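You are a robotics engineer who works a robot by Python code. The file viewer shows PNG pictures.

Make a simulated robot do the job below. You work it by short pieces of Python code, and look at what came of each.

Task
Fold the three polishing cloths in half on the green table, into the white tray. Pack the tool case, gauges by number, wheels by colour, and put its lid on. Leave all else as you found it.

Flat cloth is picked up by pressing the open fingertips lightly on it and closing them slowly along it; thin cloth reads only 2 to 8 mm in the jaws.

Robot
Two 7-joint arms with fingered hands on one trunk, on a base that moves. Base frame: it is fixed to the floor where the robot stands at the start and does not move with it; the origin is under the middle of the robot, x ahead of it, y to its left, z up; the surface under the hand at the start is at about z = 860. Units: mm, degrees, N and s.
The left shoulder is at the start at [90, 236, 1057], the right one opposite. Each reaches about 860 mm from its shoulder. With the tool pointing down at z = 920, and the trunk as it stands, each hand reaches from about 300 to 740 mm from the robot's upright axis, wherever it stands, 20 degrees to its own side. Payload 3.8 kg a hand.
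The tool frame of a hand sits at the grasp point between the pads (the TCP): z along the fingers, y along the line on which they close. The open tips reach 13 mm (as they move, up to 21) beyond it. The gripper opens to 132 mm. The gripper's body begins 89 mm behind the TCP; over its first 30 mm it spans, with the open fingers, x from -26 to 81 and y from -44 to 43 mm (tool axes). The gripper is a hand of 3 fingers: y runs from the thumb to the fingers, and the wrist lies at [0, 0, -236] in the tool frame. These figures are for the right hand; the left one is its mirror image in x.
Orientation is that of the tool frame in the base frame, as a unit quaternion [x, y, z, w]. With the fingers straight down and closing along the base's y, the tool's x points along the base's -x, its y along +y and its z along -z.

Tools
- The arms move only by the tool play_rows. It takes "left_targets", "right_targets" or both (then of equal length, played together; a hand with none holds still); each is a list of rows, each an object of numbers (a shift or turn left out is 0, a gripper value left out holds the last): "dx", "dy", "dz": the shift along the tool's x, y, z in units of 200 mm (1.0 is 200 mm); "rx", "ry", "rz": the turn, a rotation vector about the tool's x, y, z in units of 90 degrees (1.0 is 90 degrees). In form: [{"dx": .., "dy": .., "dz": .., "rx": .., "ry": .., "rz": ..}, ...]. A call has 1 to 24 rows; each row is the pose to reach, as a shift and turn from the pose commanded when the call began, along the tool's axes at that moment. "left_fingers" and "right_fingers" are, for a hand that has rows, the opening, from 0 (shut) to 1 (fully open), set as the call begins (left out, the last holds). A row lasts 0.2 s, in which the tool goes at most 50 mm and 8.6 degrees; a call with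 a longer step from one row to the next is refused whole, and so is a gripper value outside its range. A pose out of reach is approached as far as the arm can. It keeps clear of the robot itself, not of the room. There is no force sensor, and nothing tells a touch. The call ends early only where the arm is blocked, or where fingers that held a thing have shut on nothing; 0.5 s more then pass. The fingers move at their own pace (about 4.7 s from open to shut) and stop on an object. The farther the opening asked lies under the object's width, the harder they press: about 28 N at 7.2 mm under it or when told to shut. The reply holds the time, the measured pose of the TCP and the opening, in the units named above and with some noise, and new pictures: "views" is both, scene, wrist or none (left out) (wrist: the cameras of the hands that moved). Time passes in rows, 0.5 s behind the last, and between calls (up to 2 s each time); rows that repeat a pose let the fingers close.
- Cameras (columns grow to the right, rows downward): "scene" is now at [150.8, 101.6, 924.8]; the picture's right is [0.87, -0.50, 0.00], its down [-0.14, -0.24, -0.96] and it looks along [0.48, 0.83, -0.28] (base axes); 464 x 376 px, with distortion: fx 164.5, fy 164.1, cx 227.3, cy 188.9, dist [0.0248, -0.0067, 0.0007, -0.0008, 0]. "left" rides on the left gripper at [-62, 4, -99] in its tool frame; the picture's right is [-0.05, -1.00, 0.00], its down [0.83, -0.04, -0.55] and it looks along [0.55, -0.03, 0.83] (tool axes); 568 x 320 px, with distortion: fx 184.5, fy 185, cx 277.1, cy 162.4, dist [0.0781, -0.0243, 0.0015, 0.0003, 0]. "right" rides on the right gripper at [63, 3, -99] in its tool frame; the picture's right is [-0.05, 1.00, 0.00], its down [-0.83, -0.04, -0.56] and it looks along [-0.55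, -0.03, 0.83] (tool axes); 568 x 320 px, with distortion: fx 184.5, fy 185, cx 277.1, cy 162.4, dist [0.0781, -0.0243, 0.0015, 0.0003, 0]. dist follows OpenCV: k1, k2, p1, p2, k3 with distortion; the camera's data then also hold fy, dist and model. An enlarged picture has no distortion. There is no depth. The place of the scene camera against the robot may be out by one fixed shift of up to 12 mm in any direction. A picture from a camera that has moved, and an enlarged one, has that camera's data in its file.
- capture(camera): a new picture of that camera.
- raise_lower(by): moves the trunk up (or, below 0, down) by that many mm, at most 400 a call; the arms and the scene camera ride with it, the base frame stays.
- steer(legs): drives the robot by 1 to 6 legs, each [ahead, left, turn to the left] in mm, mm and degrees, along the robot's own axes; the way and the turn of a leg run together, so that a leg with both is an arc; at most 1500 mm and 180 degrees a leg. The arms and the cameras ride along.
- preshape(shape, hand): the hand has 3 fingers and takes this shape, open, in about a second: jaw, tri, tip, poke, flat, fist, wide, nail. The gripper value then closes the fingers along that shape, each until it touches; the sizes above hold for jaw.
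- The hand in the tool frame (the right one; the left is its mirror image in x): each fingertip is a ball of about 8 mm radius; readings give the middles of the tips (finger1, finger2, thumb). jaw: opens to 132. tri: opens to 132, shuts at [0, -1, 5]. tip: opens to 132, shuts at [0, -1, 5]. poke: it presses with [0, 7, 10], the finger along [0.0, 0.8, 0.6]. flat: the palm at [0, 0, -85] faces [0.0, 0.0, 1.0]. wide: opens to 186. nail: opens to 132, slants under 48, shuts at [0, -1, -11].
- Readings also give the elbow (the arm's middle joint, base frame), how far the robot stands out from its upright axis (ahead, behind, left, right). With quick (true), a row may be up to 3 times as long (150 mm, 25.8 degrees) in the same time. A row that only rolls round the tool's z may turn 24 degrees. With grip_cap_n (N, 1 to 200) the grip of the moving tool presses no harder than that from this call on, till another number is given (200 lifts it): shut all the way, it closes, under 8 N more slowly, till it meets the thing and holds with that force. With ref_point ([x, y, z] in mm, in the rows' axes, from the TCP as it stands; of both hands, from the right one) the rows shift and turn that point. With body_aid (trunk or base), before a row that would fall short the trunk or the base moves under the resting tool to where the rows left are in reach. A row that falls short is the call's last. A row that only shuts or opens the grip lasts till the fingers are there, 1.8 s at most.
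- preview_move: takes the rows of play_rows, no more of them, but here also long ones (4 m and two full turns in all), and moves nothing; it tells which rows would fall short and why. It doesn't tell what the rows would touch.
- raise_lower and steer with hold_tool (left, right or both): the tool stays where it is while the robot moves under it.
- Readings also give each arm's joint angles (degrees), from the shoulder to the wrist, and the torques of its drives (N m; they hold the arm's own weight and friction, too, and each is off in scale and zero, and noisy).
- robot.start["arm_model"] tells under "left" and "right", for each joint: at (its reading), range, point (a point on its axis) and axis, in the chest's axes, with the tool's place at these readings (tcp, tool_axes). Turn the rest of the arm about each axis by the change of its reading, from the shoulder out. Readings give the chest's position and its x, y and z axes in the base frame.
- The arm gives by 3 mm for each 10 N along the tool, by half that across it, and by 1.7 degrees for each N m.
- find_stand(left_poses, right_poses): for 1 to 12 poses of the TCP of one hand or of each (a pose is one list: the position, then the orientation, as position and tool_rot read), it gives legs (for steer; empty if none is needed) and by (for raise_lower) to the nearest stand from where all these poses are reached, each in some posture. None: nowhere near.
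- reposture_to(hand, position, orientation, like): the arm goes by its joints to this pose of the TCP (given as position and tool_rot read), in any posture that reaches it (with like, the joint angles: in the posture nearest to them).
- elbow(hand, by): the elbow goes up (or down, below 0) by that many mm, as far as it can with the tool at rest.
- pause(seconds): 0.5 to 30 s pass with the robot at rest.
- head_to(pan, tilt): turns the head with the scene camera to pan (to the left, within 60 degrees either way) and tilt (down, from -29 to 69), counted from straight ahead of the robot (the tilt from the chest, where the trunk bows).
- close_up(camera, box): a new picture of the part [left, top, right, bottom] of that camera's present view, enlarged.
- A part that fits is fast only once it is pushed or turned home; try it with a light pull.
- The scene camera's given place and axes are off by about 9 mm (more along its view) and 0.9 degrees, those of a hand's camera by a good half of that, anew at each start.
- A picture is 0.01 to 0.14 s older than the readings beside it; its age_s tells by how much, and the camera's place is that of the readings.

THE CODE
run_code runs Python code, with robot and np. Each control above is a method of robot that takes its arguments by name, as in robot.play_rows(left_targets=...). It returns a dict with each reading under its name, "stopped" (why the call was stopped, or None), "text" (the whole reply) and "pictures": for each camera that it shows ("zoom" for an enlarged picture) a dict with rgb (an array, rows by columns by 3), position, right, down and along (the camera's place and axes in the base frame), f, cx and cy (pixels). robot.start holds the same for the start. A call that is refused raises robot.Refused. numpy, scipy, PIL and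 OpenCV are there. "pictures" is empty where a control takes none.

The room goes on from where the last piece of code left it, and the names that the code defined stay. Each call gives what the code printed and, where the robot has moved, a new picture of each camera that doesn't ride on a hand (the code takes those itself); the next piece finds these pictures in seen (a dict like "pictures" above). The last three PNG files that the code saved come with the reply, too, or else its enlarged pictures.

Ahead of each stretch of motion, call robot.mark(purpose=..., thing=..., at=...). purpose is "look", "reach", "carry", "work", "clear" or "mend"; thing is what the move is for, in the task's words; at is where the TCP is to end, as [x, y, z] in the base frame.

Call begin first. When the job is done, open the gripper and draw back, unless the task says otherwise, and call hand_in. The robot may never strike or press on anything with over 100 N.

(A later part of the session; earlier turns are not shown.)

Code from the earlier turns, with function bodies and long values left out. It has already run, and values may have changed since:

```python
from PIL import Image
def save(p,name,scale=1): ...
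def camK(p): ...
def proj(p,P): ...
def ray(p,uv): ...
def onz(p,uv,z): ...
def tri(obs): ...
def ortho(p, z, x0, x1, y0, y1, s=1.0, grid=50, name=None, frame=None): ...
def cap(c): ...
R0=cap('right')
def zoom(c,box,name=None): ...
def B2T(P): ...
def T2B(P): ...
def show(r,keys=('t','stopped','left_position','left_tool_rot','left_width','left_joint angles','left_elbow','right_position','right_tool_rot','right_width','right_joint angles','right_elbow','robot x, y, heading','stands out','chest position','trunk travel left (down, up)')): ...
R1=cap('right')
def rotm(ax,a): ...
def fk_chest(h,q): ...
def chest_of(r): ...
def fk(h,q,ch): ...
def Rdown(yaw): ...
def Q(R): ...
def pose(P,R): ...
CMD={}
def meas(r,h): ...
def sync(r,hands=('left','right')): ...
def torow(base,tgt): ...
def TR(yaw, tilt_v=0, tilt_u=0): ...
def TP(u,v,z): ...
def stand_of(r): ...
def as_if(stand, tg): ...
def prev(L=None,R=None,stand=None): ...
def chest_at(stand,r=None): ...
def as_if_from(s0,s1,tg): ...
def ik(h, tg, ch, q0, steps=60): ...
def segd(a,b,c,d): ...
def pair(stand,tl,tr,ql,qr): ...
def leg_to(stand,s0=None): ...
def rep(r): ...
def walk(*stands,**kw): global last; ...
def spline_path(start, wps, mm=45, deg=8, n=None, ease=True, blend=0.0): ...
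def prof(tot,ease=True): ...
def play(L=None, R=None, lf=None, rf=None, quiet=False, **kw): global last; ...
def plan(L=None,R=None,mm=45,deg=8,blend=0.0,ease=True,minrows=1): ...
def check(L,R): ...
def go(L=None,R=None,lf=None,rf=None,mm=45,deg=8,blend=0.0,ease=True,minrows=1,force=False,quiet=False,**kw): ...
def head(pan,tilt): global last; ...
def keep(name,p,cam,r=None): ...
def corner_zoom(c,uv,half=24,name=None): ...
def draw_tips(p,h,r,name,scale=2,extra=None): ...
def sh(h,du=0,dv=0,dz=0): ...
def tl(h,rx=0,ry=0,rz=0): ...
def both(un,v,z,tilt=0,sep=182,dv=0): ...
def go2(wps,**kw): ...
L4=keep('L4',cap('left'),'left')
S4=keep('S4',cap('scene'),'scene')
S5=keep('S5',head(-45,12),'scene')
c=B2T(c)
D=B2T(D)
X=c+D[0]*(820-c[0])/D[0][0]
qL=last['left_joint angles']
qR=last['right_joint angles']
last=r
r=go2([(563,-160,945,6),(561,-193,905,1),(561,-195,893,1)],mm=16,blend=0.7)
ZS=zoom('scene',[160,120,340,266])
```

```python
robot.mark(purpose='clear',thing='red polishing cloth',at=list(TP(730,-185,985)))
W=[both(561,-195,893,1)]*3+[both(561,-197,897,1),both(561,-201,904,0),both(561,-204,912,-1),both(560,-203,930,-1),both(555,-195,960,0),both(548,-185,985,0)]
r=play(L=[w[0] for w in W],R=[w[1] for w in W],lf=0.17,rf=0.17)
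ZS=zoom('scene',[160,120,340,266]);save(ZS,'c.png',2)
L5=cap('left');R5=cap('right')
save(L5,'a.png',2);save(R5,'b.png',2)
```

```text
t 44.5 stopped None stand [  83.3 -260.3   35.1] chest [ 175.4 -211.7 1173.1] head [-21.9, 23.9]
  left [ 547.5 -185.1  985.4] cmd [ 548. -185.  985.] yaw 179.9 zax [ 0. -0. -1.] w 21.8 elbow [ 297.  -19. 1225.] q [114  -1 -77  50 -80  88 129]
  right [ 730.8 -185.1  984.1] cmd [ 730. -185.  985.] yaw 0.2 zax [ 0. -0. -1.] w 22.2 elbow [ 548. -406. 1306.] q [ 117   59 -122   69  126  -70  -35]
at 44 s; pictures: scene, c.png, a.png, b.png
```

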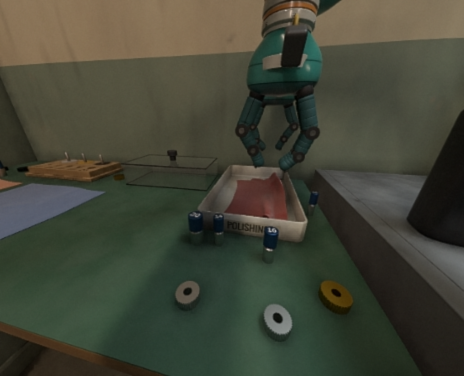

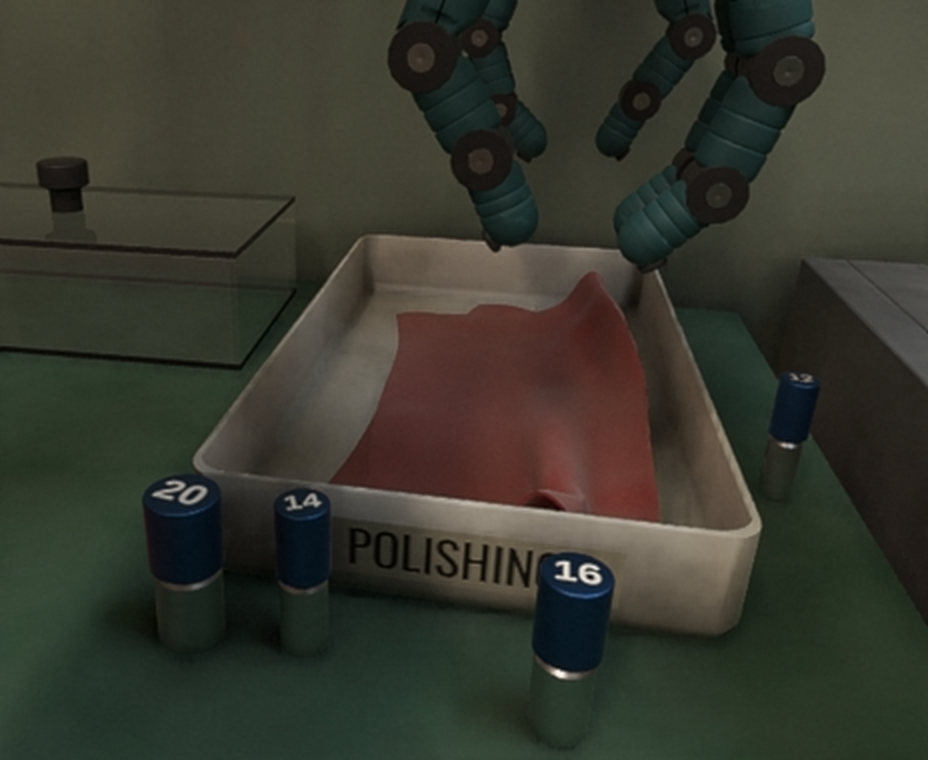

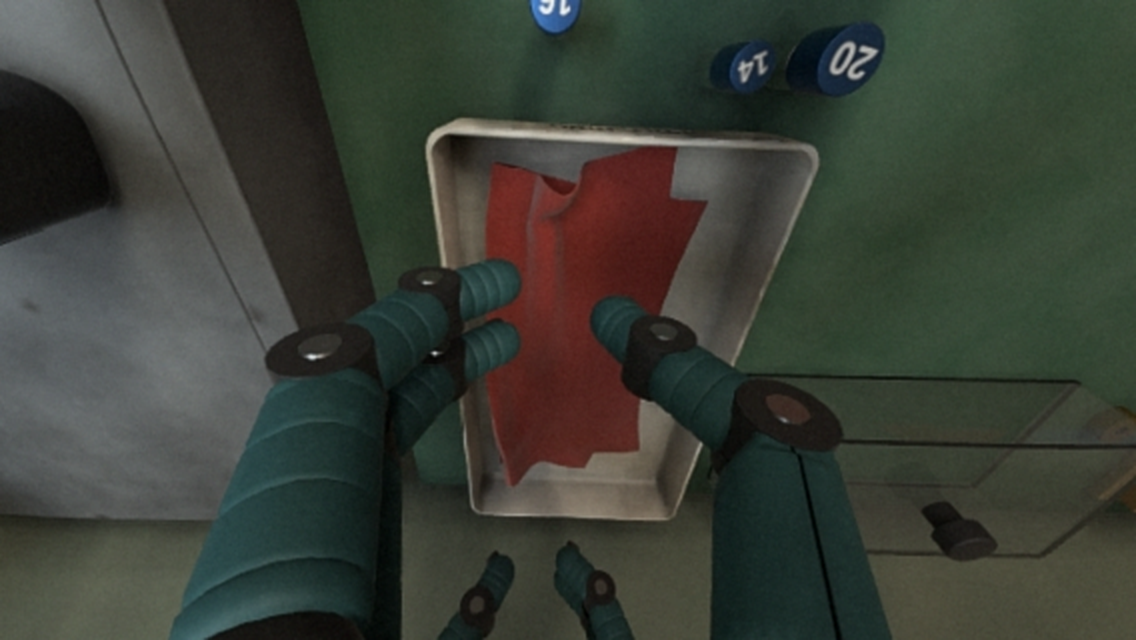

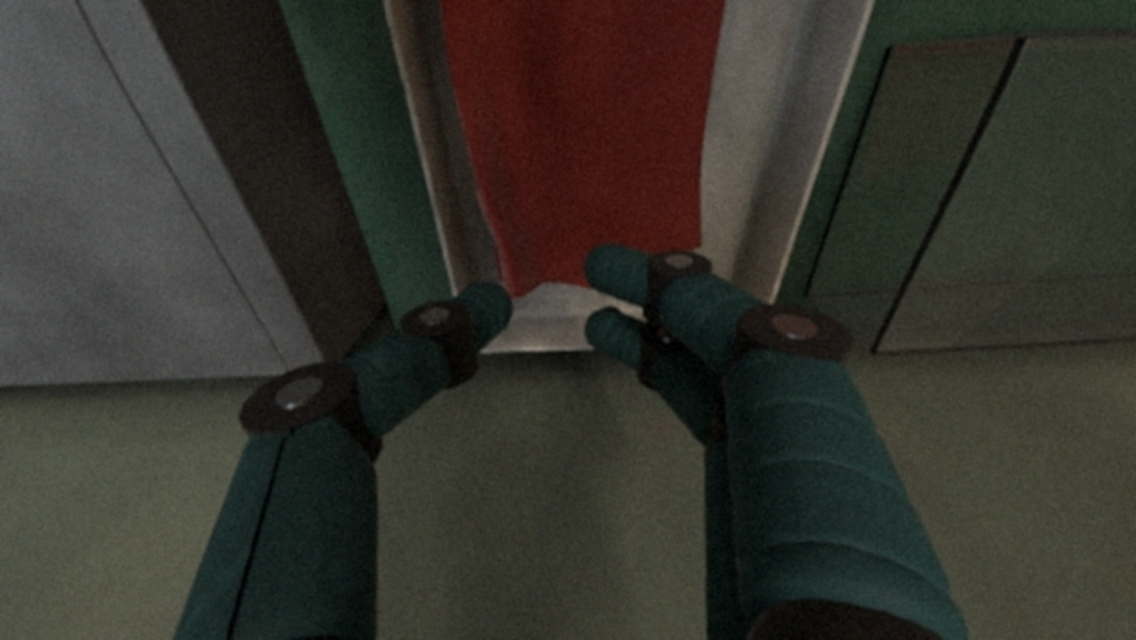

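```python
Z=zoom('left',[150,60,450,250]);ortho(Z,872,490,830,-260,-50,3,25,'a.png',frame=T2B)
Z=zoom('left',[235,195,345,255]);save(Z,'b.png',2)
Z=zoom('scene',[222,168,292,225]);save(Z,'c.png',2)
```

```text
at 44 s; pictures: a.png, b.png, c.png
```

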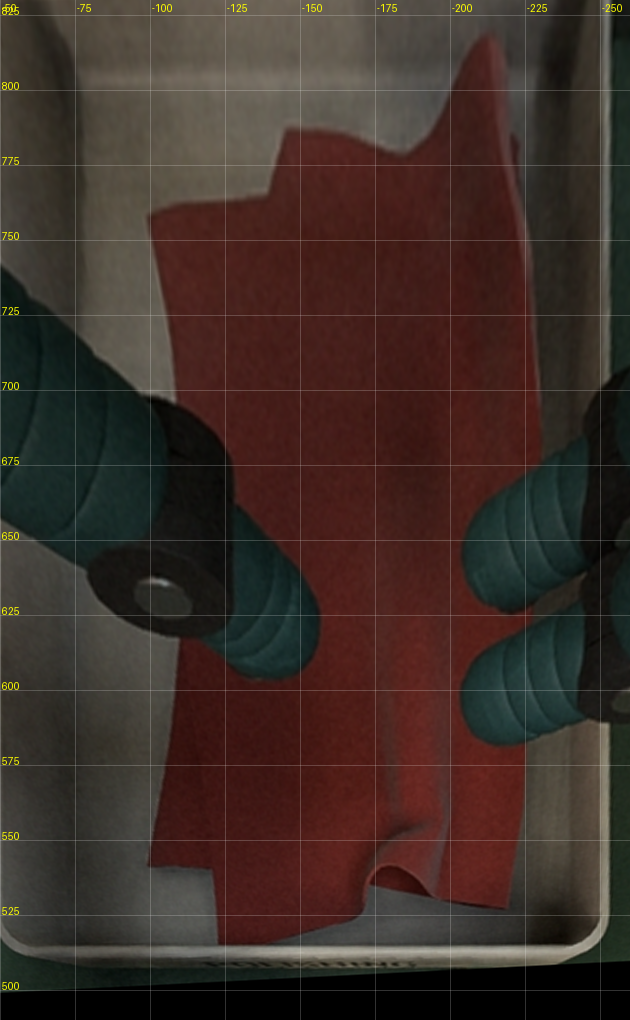

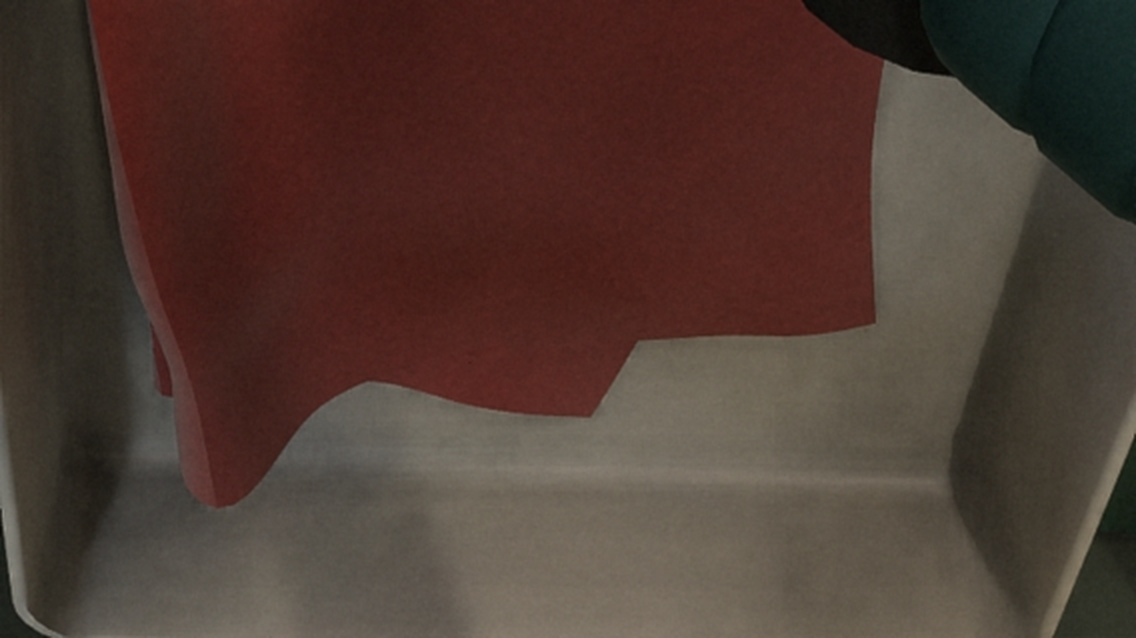

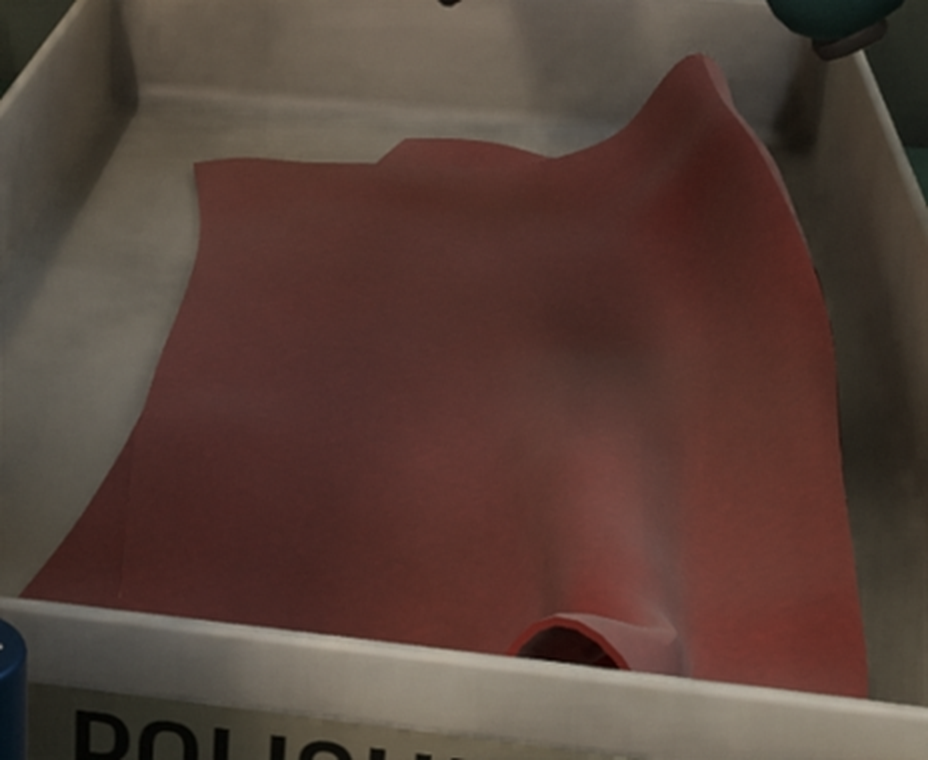

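```python
Z=zoom('right',[230,95,380,180]);a=np.asarray(Z['rgb']).astype(float);Image.fromarray(np.clip((a/255)**0.6*255,0,255).astype(np.uint8)).resize((1136,640),Image.LANCZOS).save('a.png')
Z=zoom('left',[235,65,365,138]);save(Z,'b.png',2)
Zs=zoom('scene',[222,168,292,225])
Zl=zoom('left',[235,195,345,255])
for nm,o in {'hump':[(Zs,(700/2,54/2)),(Zl,(220/2,507/2))],'topF':[(Zs,(194/2,163/2)),(Zl,(876/2,323/2))],'botF':[(Zs,(406/2,139/2)),(Zl,(592/2,416/2))]}.items():
    X,e=tri(o);print(nm,B2T(X),e)
```

```text
hump [ 788.1 -206.3  891.8] [3.0, 3.0]
topF [780.2 -88.7 856.3] [2.7, 2.7]
botF [ 811.1 -138.3  856. ] [3.0, 3.0]
at 44 s; pictures: a.png, b.png
```

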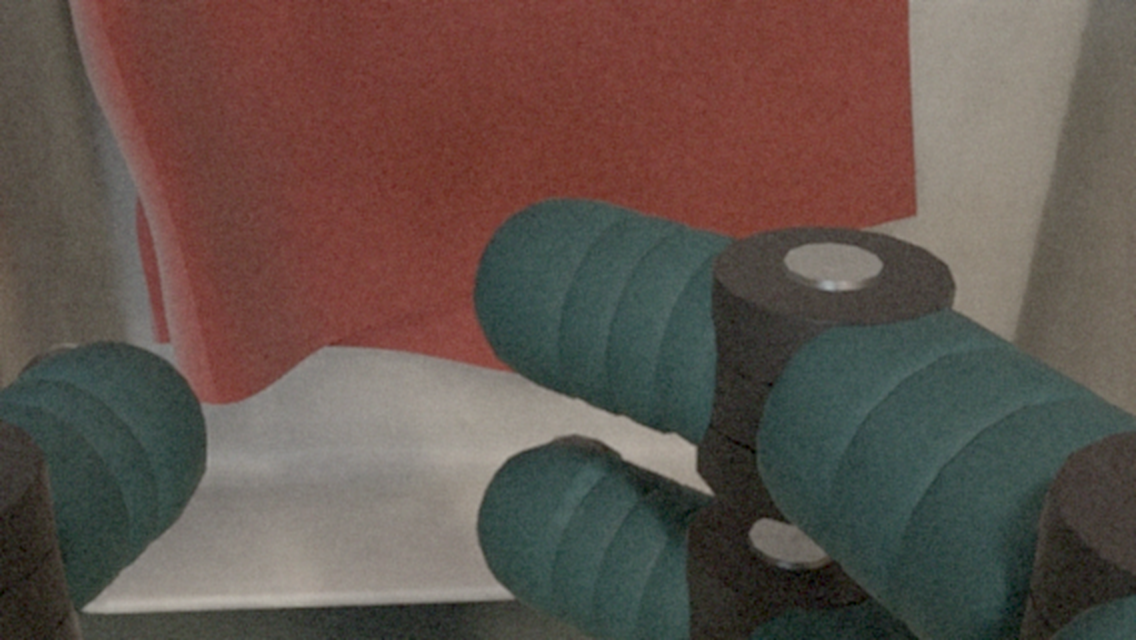

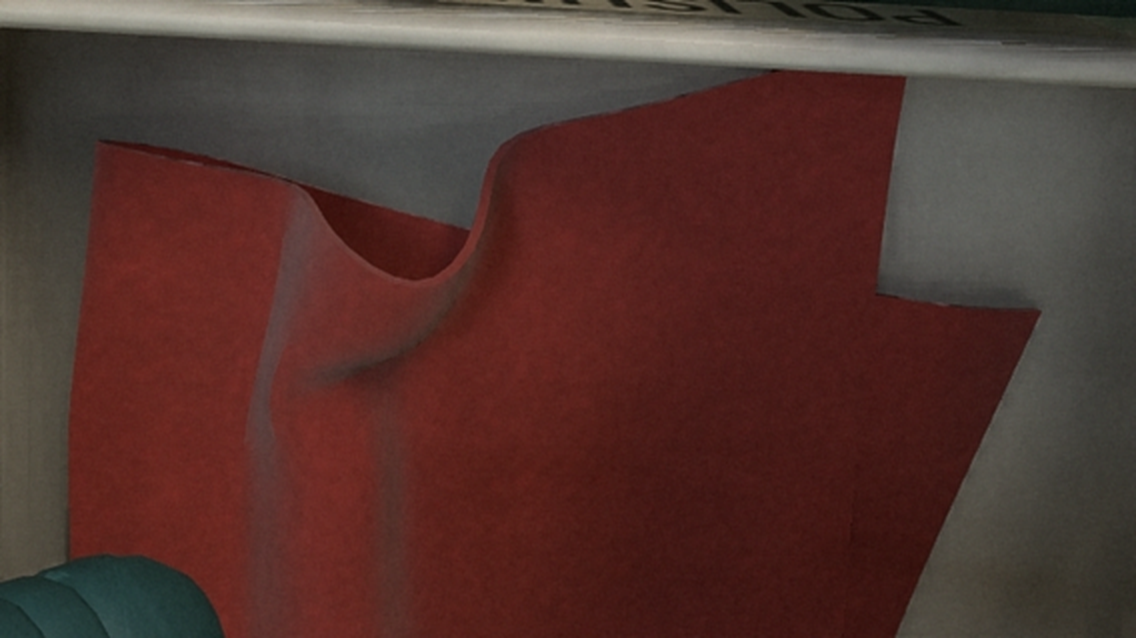

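```python
robot.mark(purpose='mend',thing='red polishing cloth',at=list(CMD['right'][0]))
r=robot.preshape(shape='tip',hand='right');last=r
print(r['right_fingertips'],r['right_width'],r['right_shape'])
save(cap('right'),'a.png',2);save(zoom('left',[200,230,360,320]),'b.png',2)
```

```text
[[12.1, 72.4, 6.8], [-11.8, 72.4, 5.4], [0.1, -73.3, 4.9]] 131.7 tip
at 45 s; pictures: scene, a.png, b.png
```

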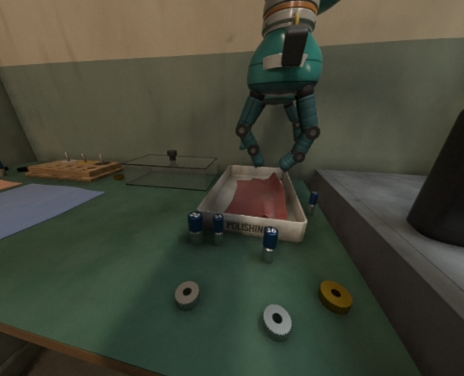

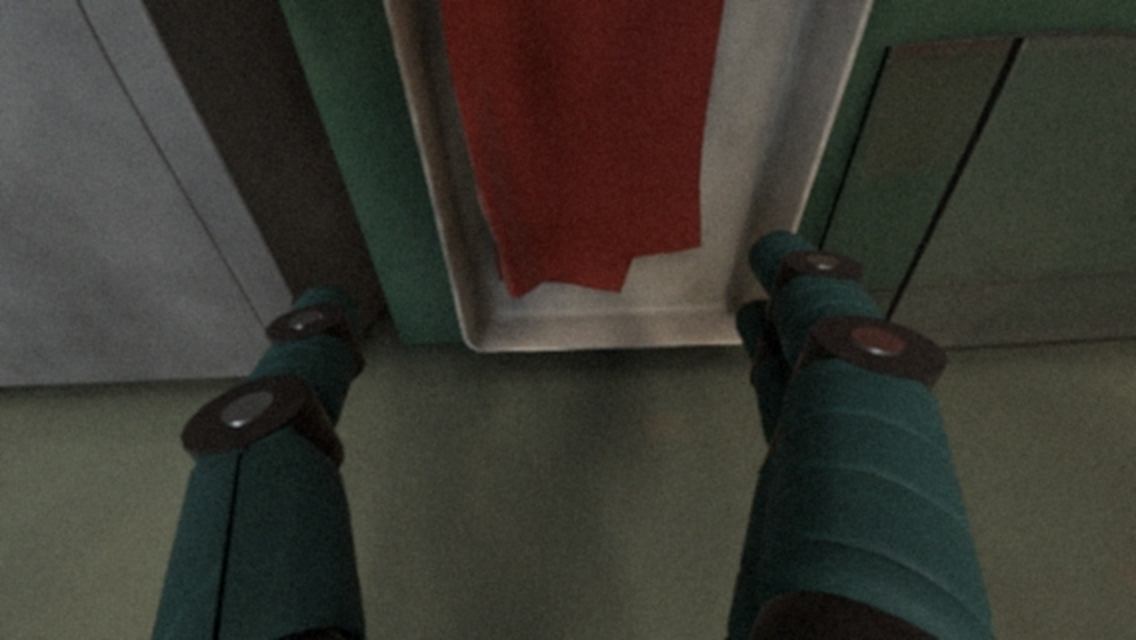

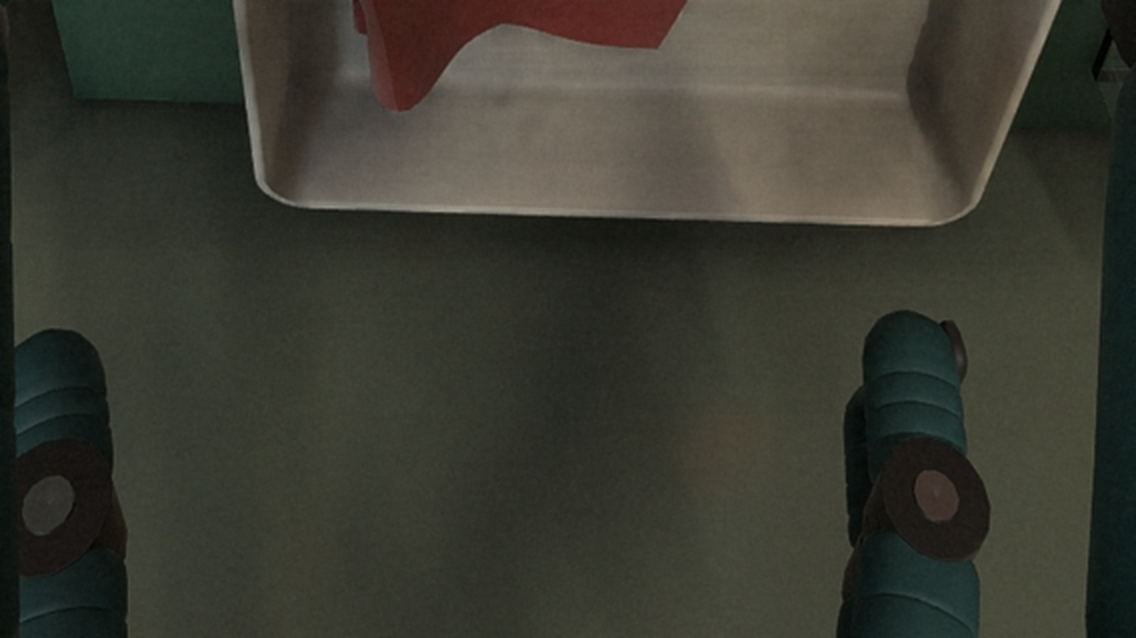

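```python
Z=zoom('right',[200,90,400,200]);ortho(Z,870,700,830,-260,-50,5,10,'a.png',frame=T2B)
Rt=TR(-90,tilt_v=-30)
def thumb_at(u,v,z,R=Rt): return (TP(u,v,z)-R@np.array([0,-9,4.]),R)
PL,PR=plan(L=[(TP(440,-20,1000),TR(180))],R=[thumb_at(760,-150,930)])
print(check(PL,PR),len(PR))
pair(stand_of(last),PL[-1],thumb_at(776,-150,880),last['left_joint angles'],last['right_joint angles'])
```

```text
(True, ['every row is in reach']) 13
  left err 0 [106.  36. -77.  94. -80.  88. 135.] elbow [ 210.  171. 1244.]
  right err 0 [ 117.   45. -140.   80.   91.  -38.   97.] elbow [ 541. -338. 1291.]
  min arm-arm 258
at 45 s; pictures: scene, a.png
```

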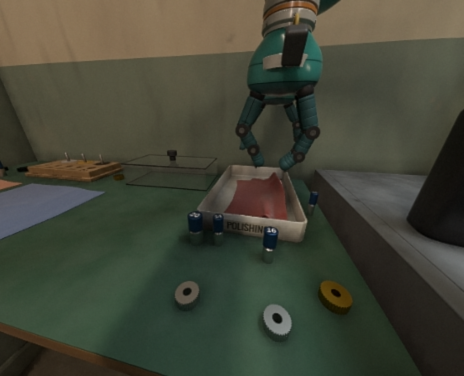

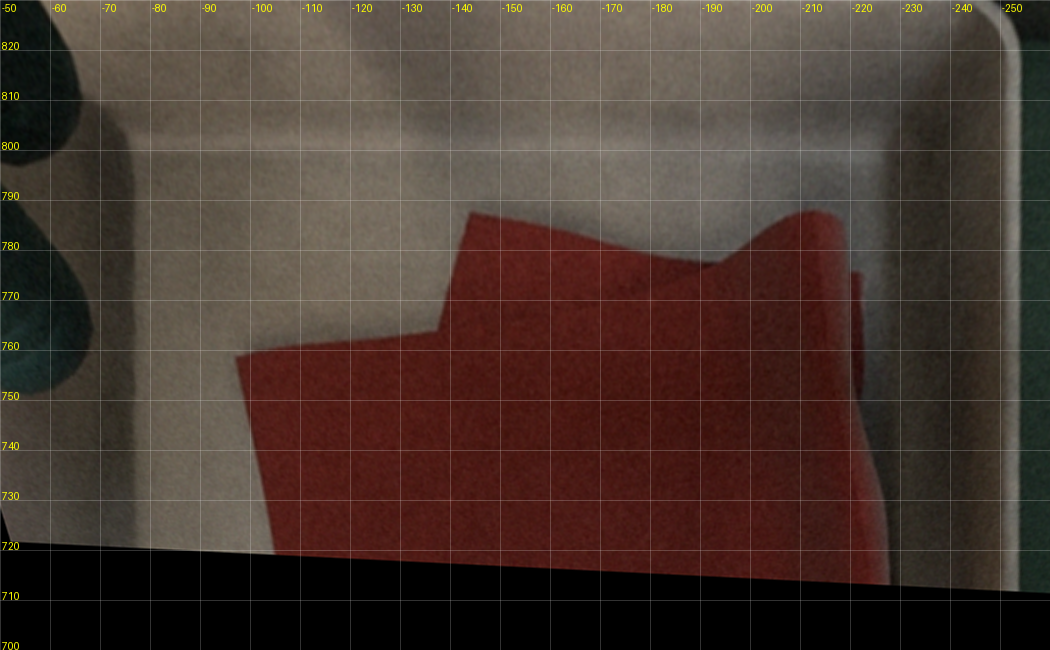

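```python
robot.mark(purpose='mend',thing='red polishing cloth',at=list(thumb_at(775,-151,890)[0]))
r=go(L=[(TP(450,-30,1000),TR(180))],R=[thumb_at(750,-152,940)],rf=0.0,lf=0.36,minrows=20)
print(r['right_fingertips'])
r=go(R=[thumb_at(774,-151,895)],mm=18)
print(r['right_fingertips'])
save(zoom('right',[180,100,380,212]),'a.png',2)
p=cap('left');uv=proj(p,[TP(776,-151,880)])[0];print(uv);save(corner_zoom('left',uv,30),'b.png',2)
save(zoom('scene',[222,160,292,217]),'c.png',2)
```

```text
t 50.2 stopped None stand [  83.4 -260.4   35.1] chest [ 175.  -212.3 1173.5] head [-21.9, 23.9]
  left [450.2 -30.1 999.8] cmd [ 450.  -30. 1000.] yaw 179.9 zax [-0. -0. -1.] w 46.2 elbow [ 219.  160. 1243.] q [106  33 -77  91 -80  88 135]
  right [ 755.8 -151.8  947.9] cmd [ 755.8 -152.   948. ] yaw -90.1 zax [ 0.5  0.  -0.9] w 12.9 elbow [ 550. -396. 1301.] q [ 116   57 -122   89   82  -55   96]
[[11.8, 9.8, 6.0], [-12.9, 15.4, 5.3], [-0.3, -19.7, 3.4]]
t 51.6 stopped None stand [  83.4 -260.4   35.1] chest [ 174.8 -212.9 1174.3] head [-21.9, 23.9]
  left [450.2 -30.1 999.7] cmd [ 450.  -30. 1000.] yaw 179.9 zax [-0. -0. -1.] w 46.2 elbow [ 219.  159. 1244.] q [106  33 -77  91 -80  88 135]
  right [ 779.7 -150.4  902.4] cmd [ 779.8 -151.   903. ] yaw -89.9 zax [ 0.5  0.  -0.9] w 0.0 elbow [ 556. -379. 1269.] q [ 110   52 -123   81   81  -50   94]
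[[13.1, 0.7, 4.0], [-11.4, 1.1, 4.4], [0.1, -3.4, 2.5]]
[211.1 256.4]
at 52 s; pictures: scene, a.png, b.png, c.png
```

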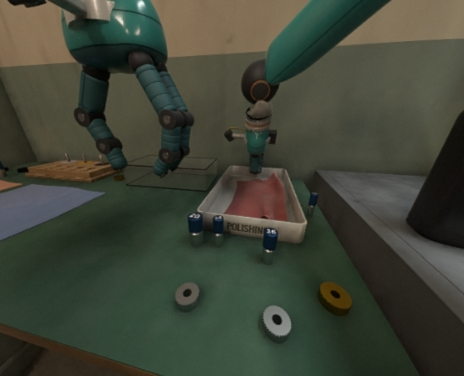

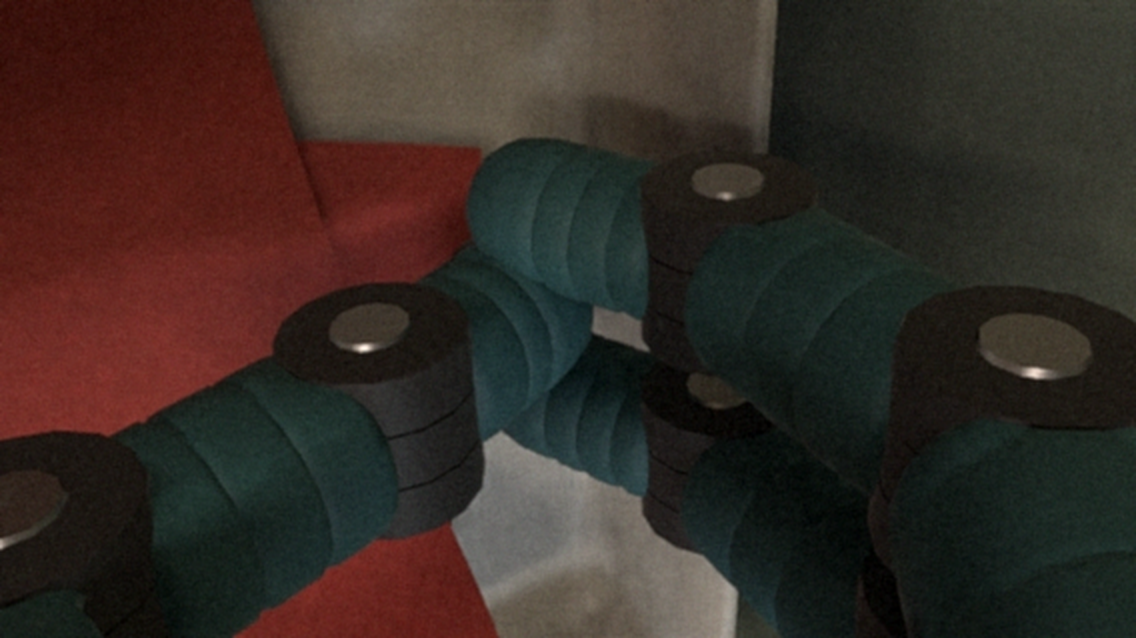

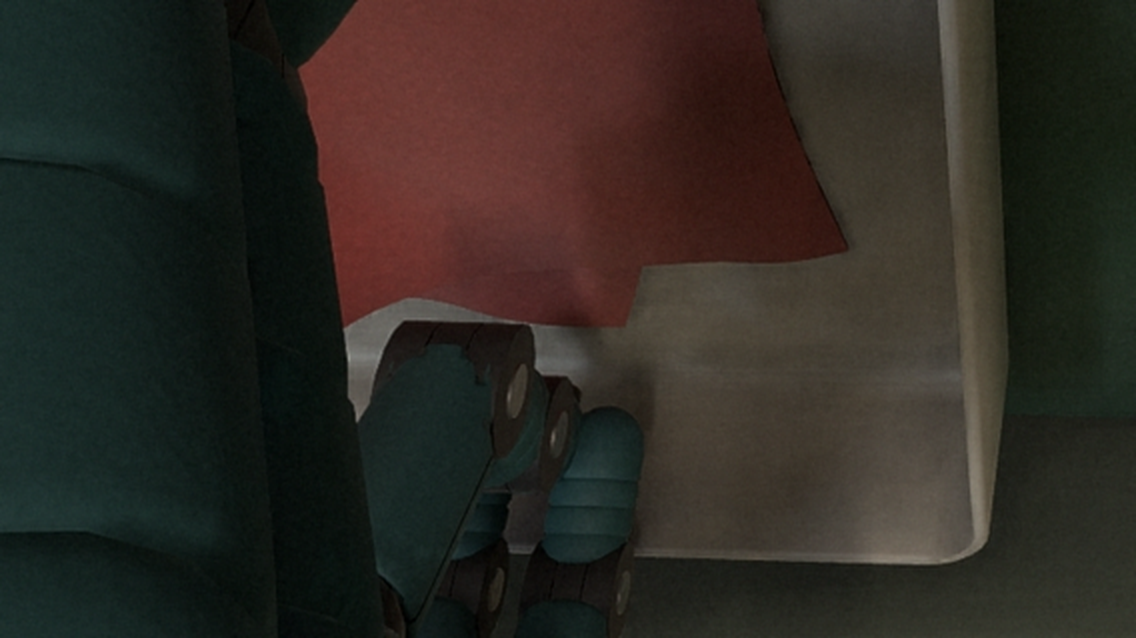

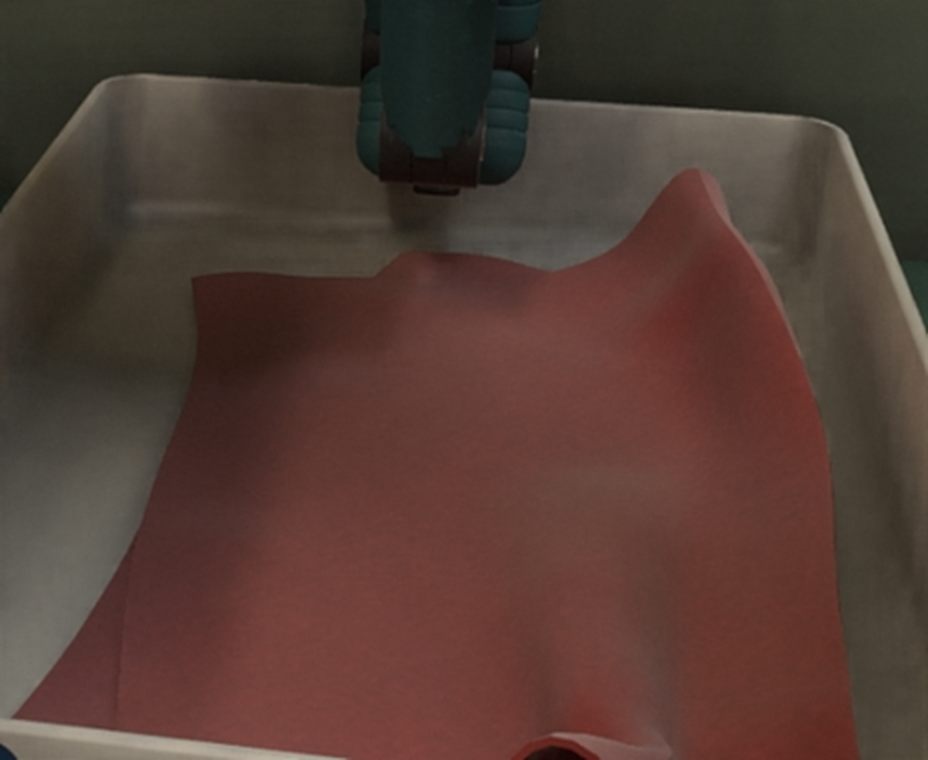

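```python
Z=zoom('right',[180,100,380,212])
P,R=meas(last,'right')
def intool(p,uv,x,P,R):
    c,D=ray(p,[uv]);c=R.T@(c-P);D=R.T@D[0];return c+D*(x-c[0])/D[0]
for nm,uv,x in [('f disc1',(727,181),21.5),('f disc2',(1035,346),23),('t disc1',(369,327),10),('t disc2',(12,508),11),('f disc1 edge',(818,190),21.5)]:
    X=intool(Z,np.array(uv)/2,x,P,R);print(nm,X,B2T(P+R@X))
print('corner',B2T(onz(Z,[(480/2,149/2),(303/2,141/2),(340/2,265/2)],870)),'rim',B2T(onz(Z,[(772/2,60/2),(733/2,600/2)],902)))
```

```text
f disc1 [ 21.5  16.8 -10.7] [ 788.9 -128.9  920. ]
f disc2 [ 23.   32.4 -41.5] [ 787.2 -127.4  954.6]
t disc1 [ 10.  -17.  -14.2] [ 757.9 -140.4  906.3]
t disc2 [ 11.  -40.2 -39.2] [ 725.3 -139.5  916.6]
f disc1 edge [ 21.5  24.4 -13.5] [ 794.1 -128.9  926.2]
corner [[ 787.6 -142.2  870. ]
 [ 764.6 -135.4  870. ]
 [ 766.3 -152.8  870. ]] rim [[ 808.8 -126.5  902. ]
 [ 807.8 -209.4  902. ]]
at 52 s; pictures: 145_zoom.png
```

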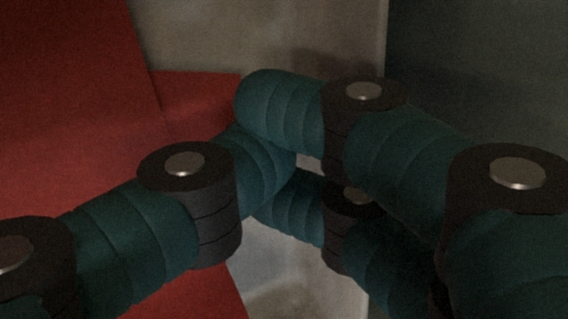

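```python
def dz_dev(h): return meas(last,h)[0][2]-CMD[h][0][2]
r=go(R=[(TP(778.5,-152,882),Rt)],mm=10)
print(dz_dev('right'),r['right_joint torques'])
for i in range(4):
    if dz_dev('right')>0.5: break
    r=play(R=[sh('right',dz=-1.3)],quiet=True);print(CMD['right'][0][2],dz_dev('right'),r['right_joint torques'])
rep(last)
save(zoom('right',[180,100,380,212]),'a.png',2)
save(zoom('scene',[222,160,292,217]),'c.png',2)
```

```text
t 52.9 stopped None stand [  83.4 -260.4   35.1] chest [ 174.4 -213.1 1174.3] head [-21.9, 23.9]
  left [449.9 -29.9 999.9] cmd [ 450.  -30. 1000.] yaw 179.9 zax [-0. -0. -1.] w 46.2 elbow [ 219.  159. 1244.] q [106  33 -77  91 -80  88 135]
  right [ 778.9 -151.2  882.4] cmd [ 778.5 -152.   882. ] yaw -90.0 zax [ 0.5  0.  -0.9] w 0.0 elbow [ 557. -375. 1257.] q [ 108   52 -123   80   79  -49   96]
0.39999999999997726 [13.87, 3.99, 4.52, -2.88, 0.07, 0.03, -0.09]
880.7 1.6999999999999318 [13.49, 4.04, 4.1, -2.06, 0.18, 0.04, -0.03]
t 53.6 stopped None stand [  83.4 -260.4   35.1] chest [ 174.4 -213.3 1174.4] head [-21.9, 23.9]
  left [ 449.8  -30.2 1000.1] cmd [ 450.  -30. 1000.] yaw 179.9 zax [-0. -0. -1.] w 46.2 elbow [ 219.  159. 1244.] q [106  33 -77  91 -80  88 135]
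  right [ 778.7 -151.1  882.4] cmd [ 778.5 -152.   880.7] yaw -90.0 zax [ 0.5  0.  -0.9] w 0.0 elbow [ 557. -375. 1257.] q [ 108   52 -123   80   79  -49   97]
at 54 s; pictures: scene, a.png, c.png
```

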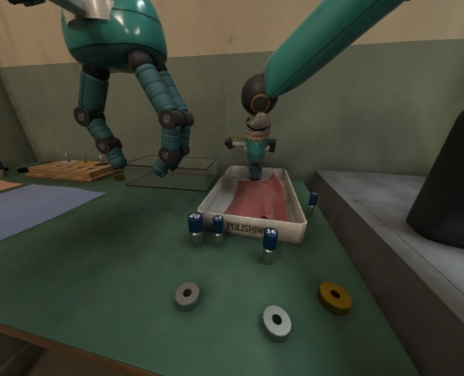

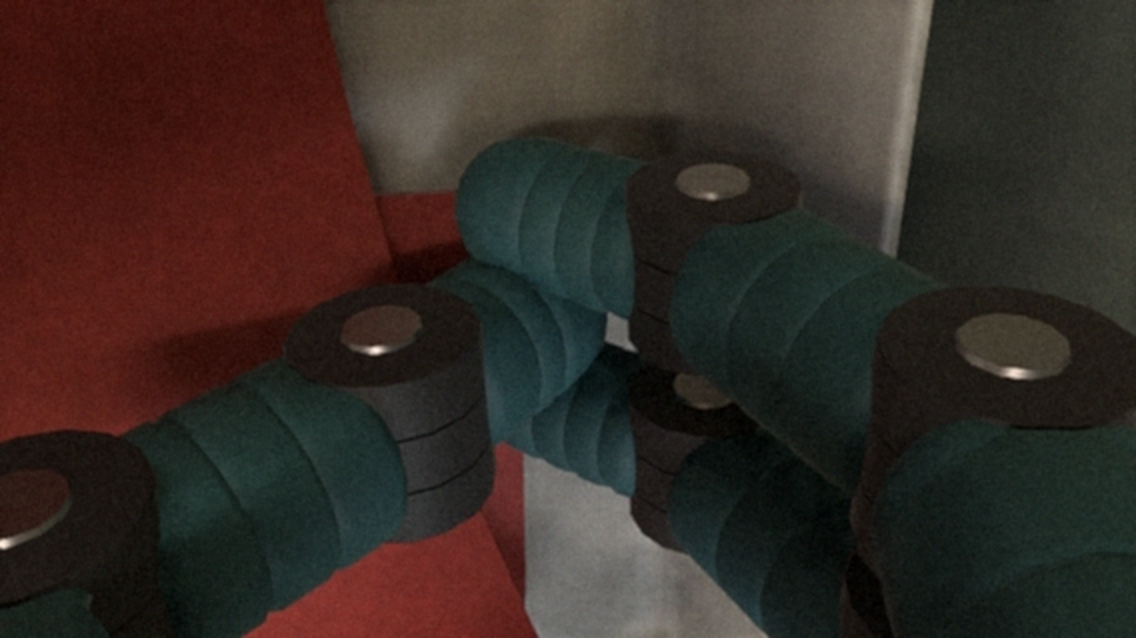

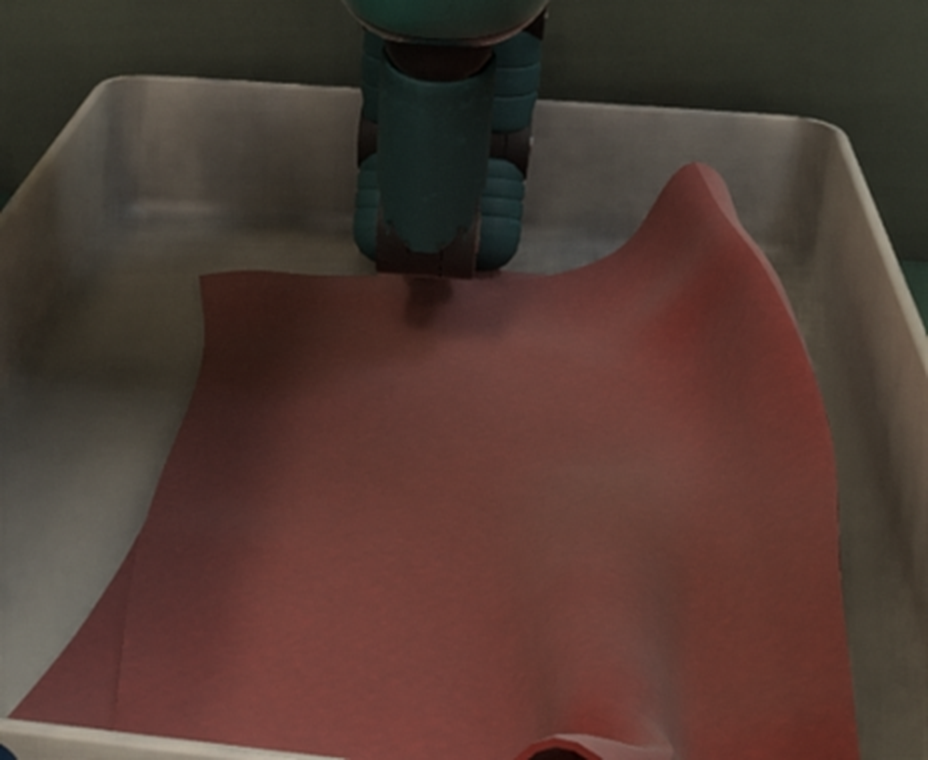

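```python
robot.mark(purpose='mend',thing='red polishing cloth',at=list(TP(773,-108,881)))
r=go(R=[(TP(776,-129,881.2),Rt)],mm=6)
save(zoom('right',[120,60,420,229]),'a.png',2)
save(zoom('scene',[195,160,310,250]),'c.png',2)
```

```text
t 55.6 stopped None stand [  83.4 -260.4   35.1] chest [ 174.4 -213.2 1174.3] head [-21.9, 23.9]
  left [ 449.7  -30.1 1000.2] cmd [ 450.  -30. 1000.] yaw 179.9 zax [-0. -0. -1.] w 46.2 elbow [ 219.  159. 1244.] q [106  33 -77  91 -80  88 135]
  right [ 776.6 -128.7  882.6] cmd [ 776.  -129.   881.2] yaw -90.1 zax [ 0.5  0.  -0.9] w 0.0 elbow [ 556. -357. 1250.] q [ 107   48 -121   77   80  -50   96]
at 56 s; pictures: scene, a.png, c.png
```

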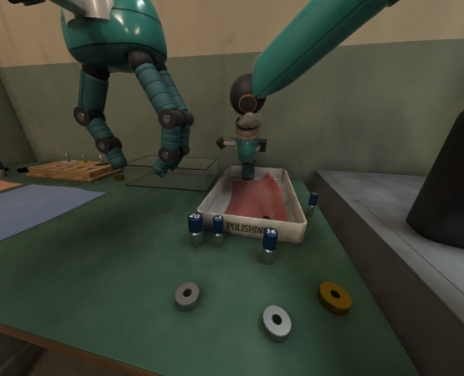

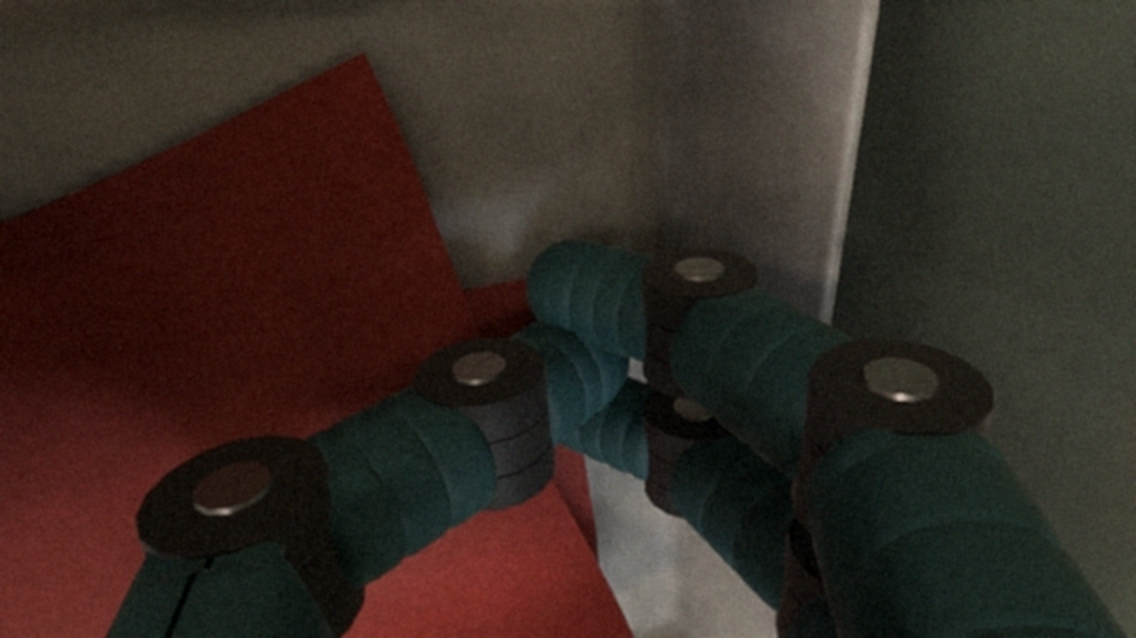

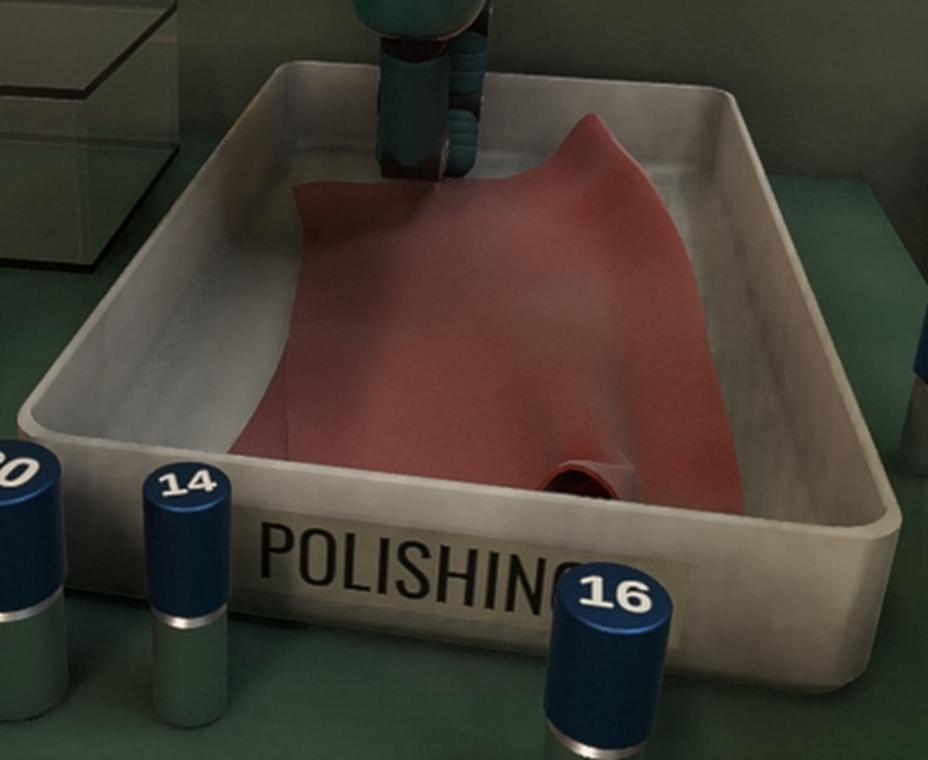

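```python
Z=zoom('right',[120,60,420,229])
print(B2T(onz(Z,[(364/2,54/2),(467/2,291/2),(525/2,280/2),(2/2,218/2)],870)))
p=cap('left');uv=proj(p,[TP(650,-151,870)])[0];Z=corner_zoom('left',uv,70)
ortho(Z,870,490,830,-260,-50,3,25,'a.png',frame=T2B);save(p,'b.png',2)
```

```text
[[ 753.   -79.5  870. ]
 [ 761.2 -115.2  870. ]
 [ 771.4 -116.2  870. ]
 [ 709.3  -91.1  870. ]]
at 58 s; pictures: a.png, b.png
```

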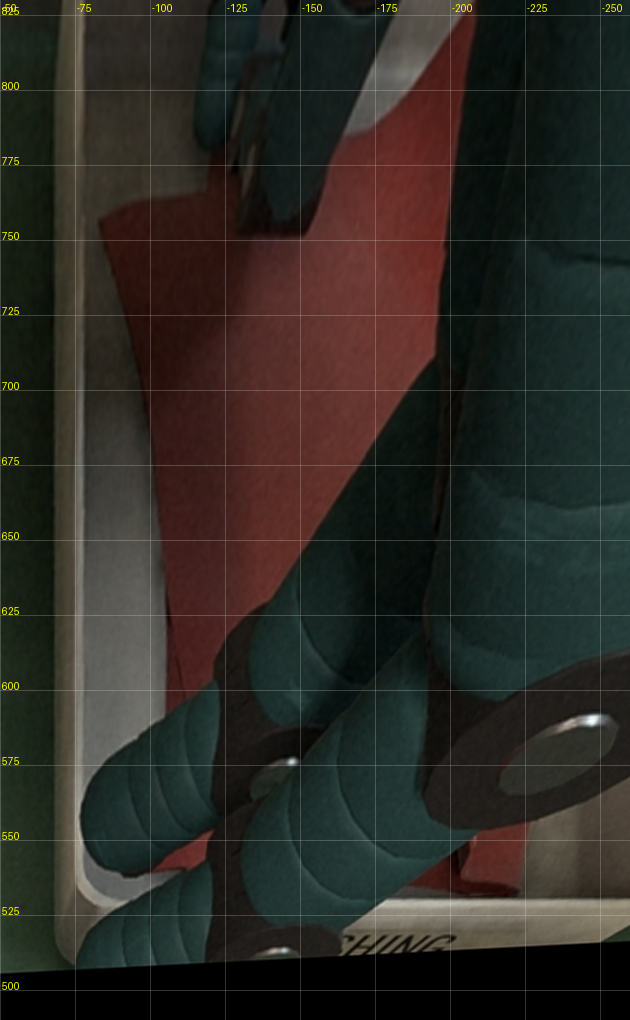

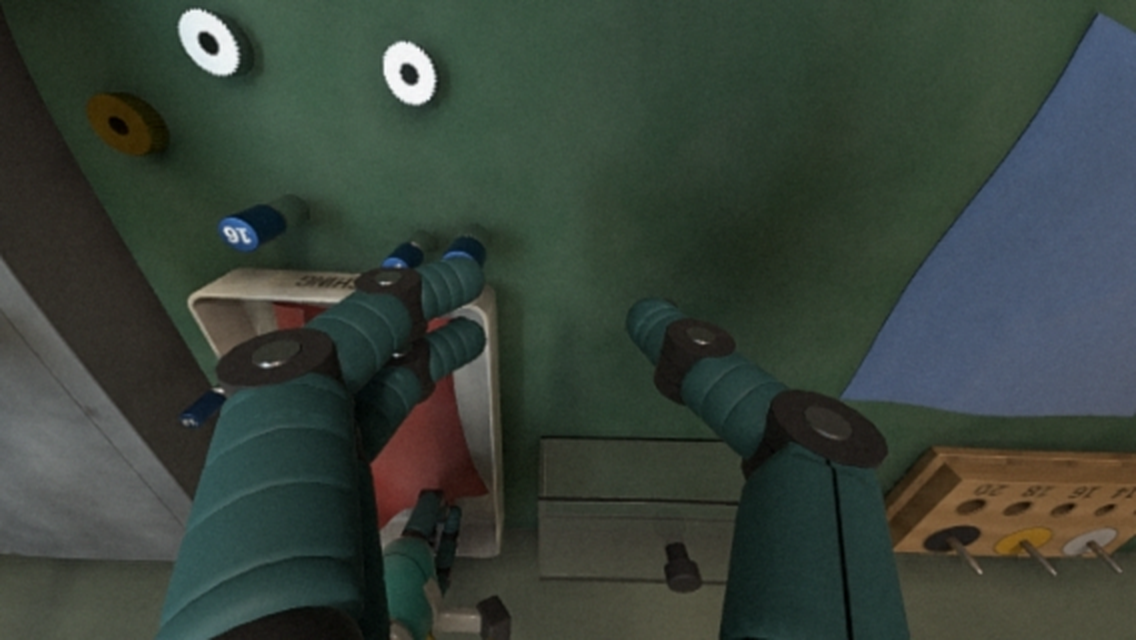

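```python
robot.mark(purpose='mend',thing='red polishing cloth',at=list(TP(765,-188,930)))
r=go(R=[(TP(772,-131,905),Rt),(TP(762,-186,940),TR(0))],rf=0.24,mm=30,blend=1)
print(r['right_fingertips'])
Zr=zoom('right',[180,90,380,202]);save(Zr,'a.png',2)
Zs=zoom('scene',[210,150,300,223]);save(Zs,'c.png',2)
ortho(zoom('right',[150,20,430,180]),870,680,830,-260,-50,5,10,'b.png',frame=T2B)
```

```text
t 61.9 stopped None stand [  83.4 -260.4   35.1] chest [ 175.3 -212.2 1173.3] head [-21.9, 23.9]
  left [ 449.9  -30.2 1000.2] cmd [ 450.  -30. 1000.] yaw 179.9 zax [-0. -0. -1.] w 46.2 elbow [ 219.  160. 1243.] q [106  33 -77  91 -80  88 135]
  right [ 762.7 -185.8  939.3] cmd [ 762. -186.  940.] yaw 0.3 zax [-0.  0. -1.] w 32.2 elbow [ 566. -400. 1243.] q [ 103   56 -105   58  115  -74  -38]
[[12.5, 23.2, 5.1], [-12.8, 23.6, 4.9], [0.7, -25.3, 3.8]]
at 62 s; pictures: scene, a.png, c.png, b.png
```

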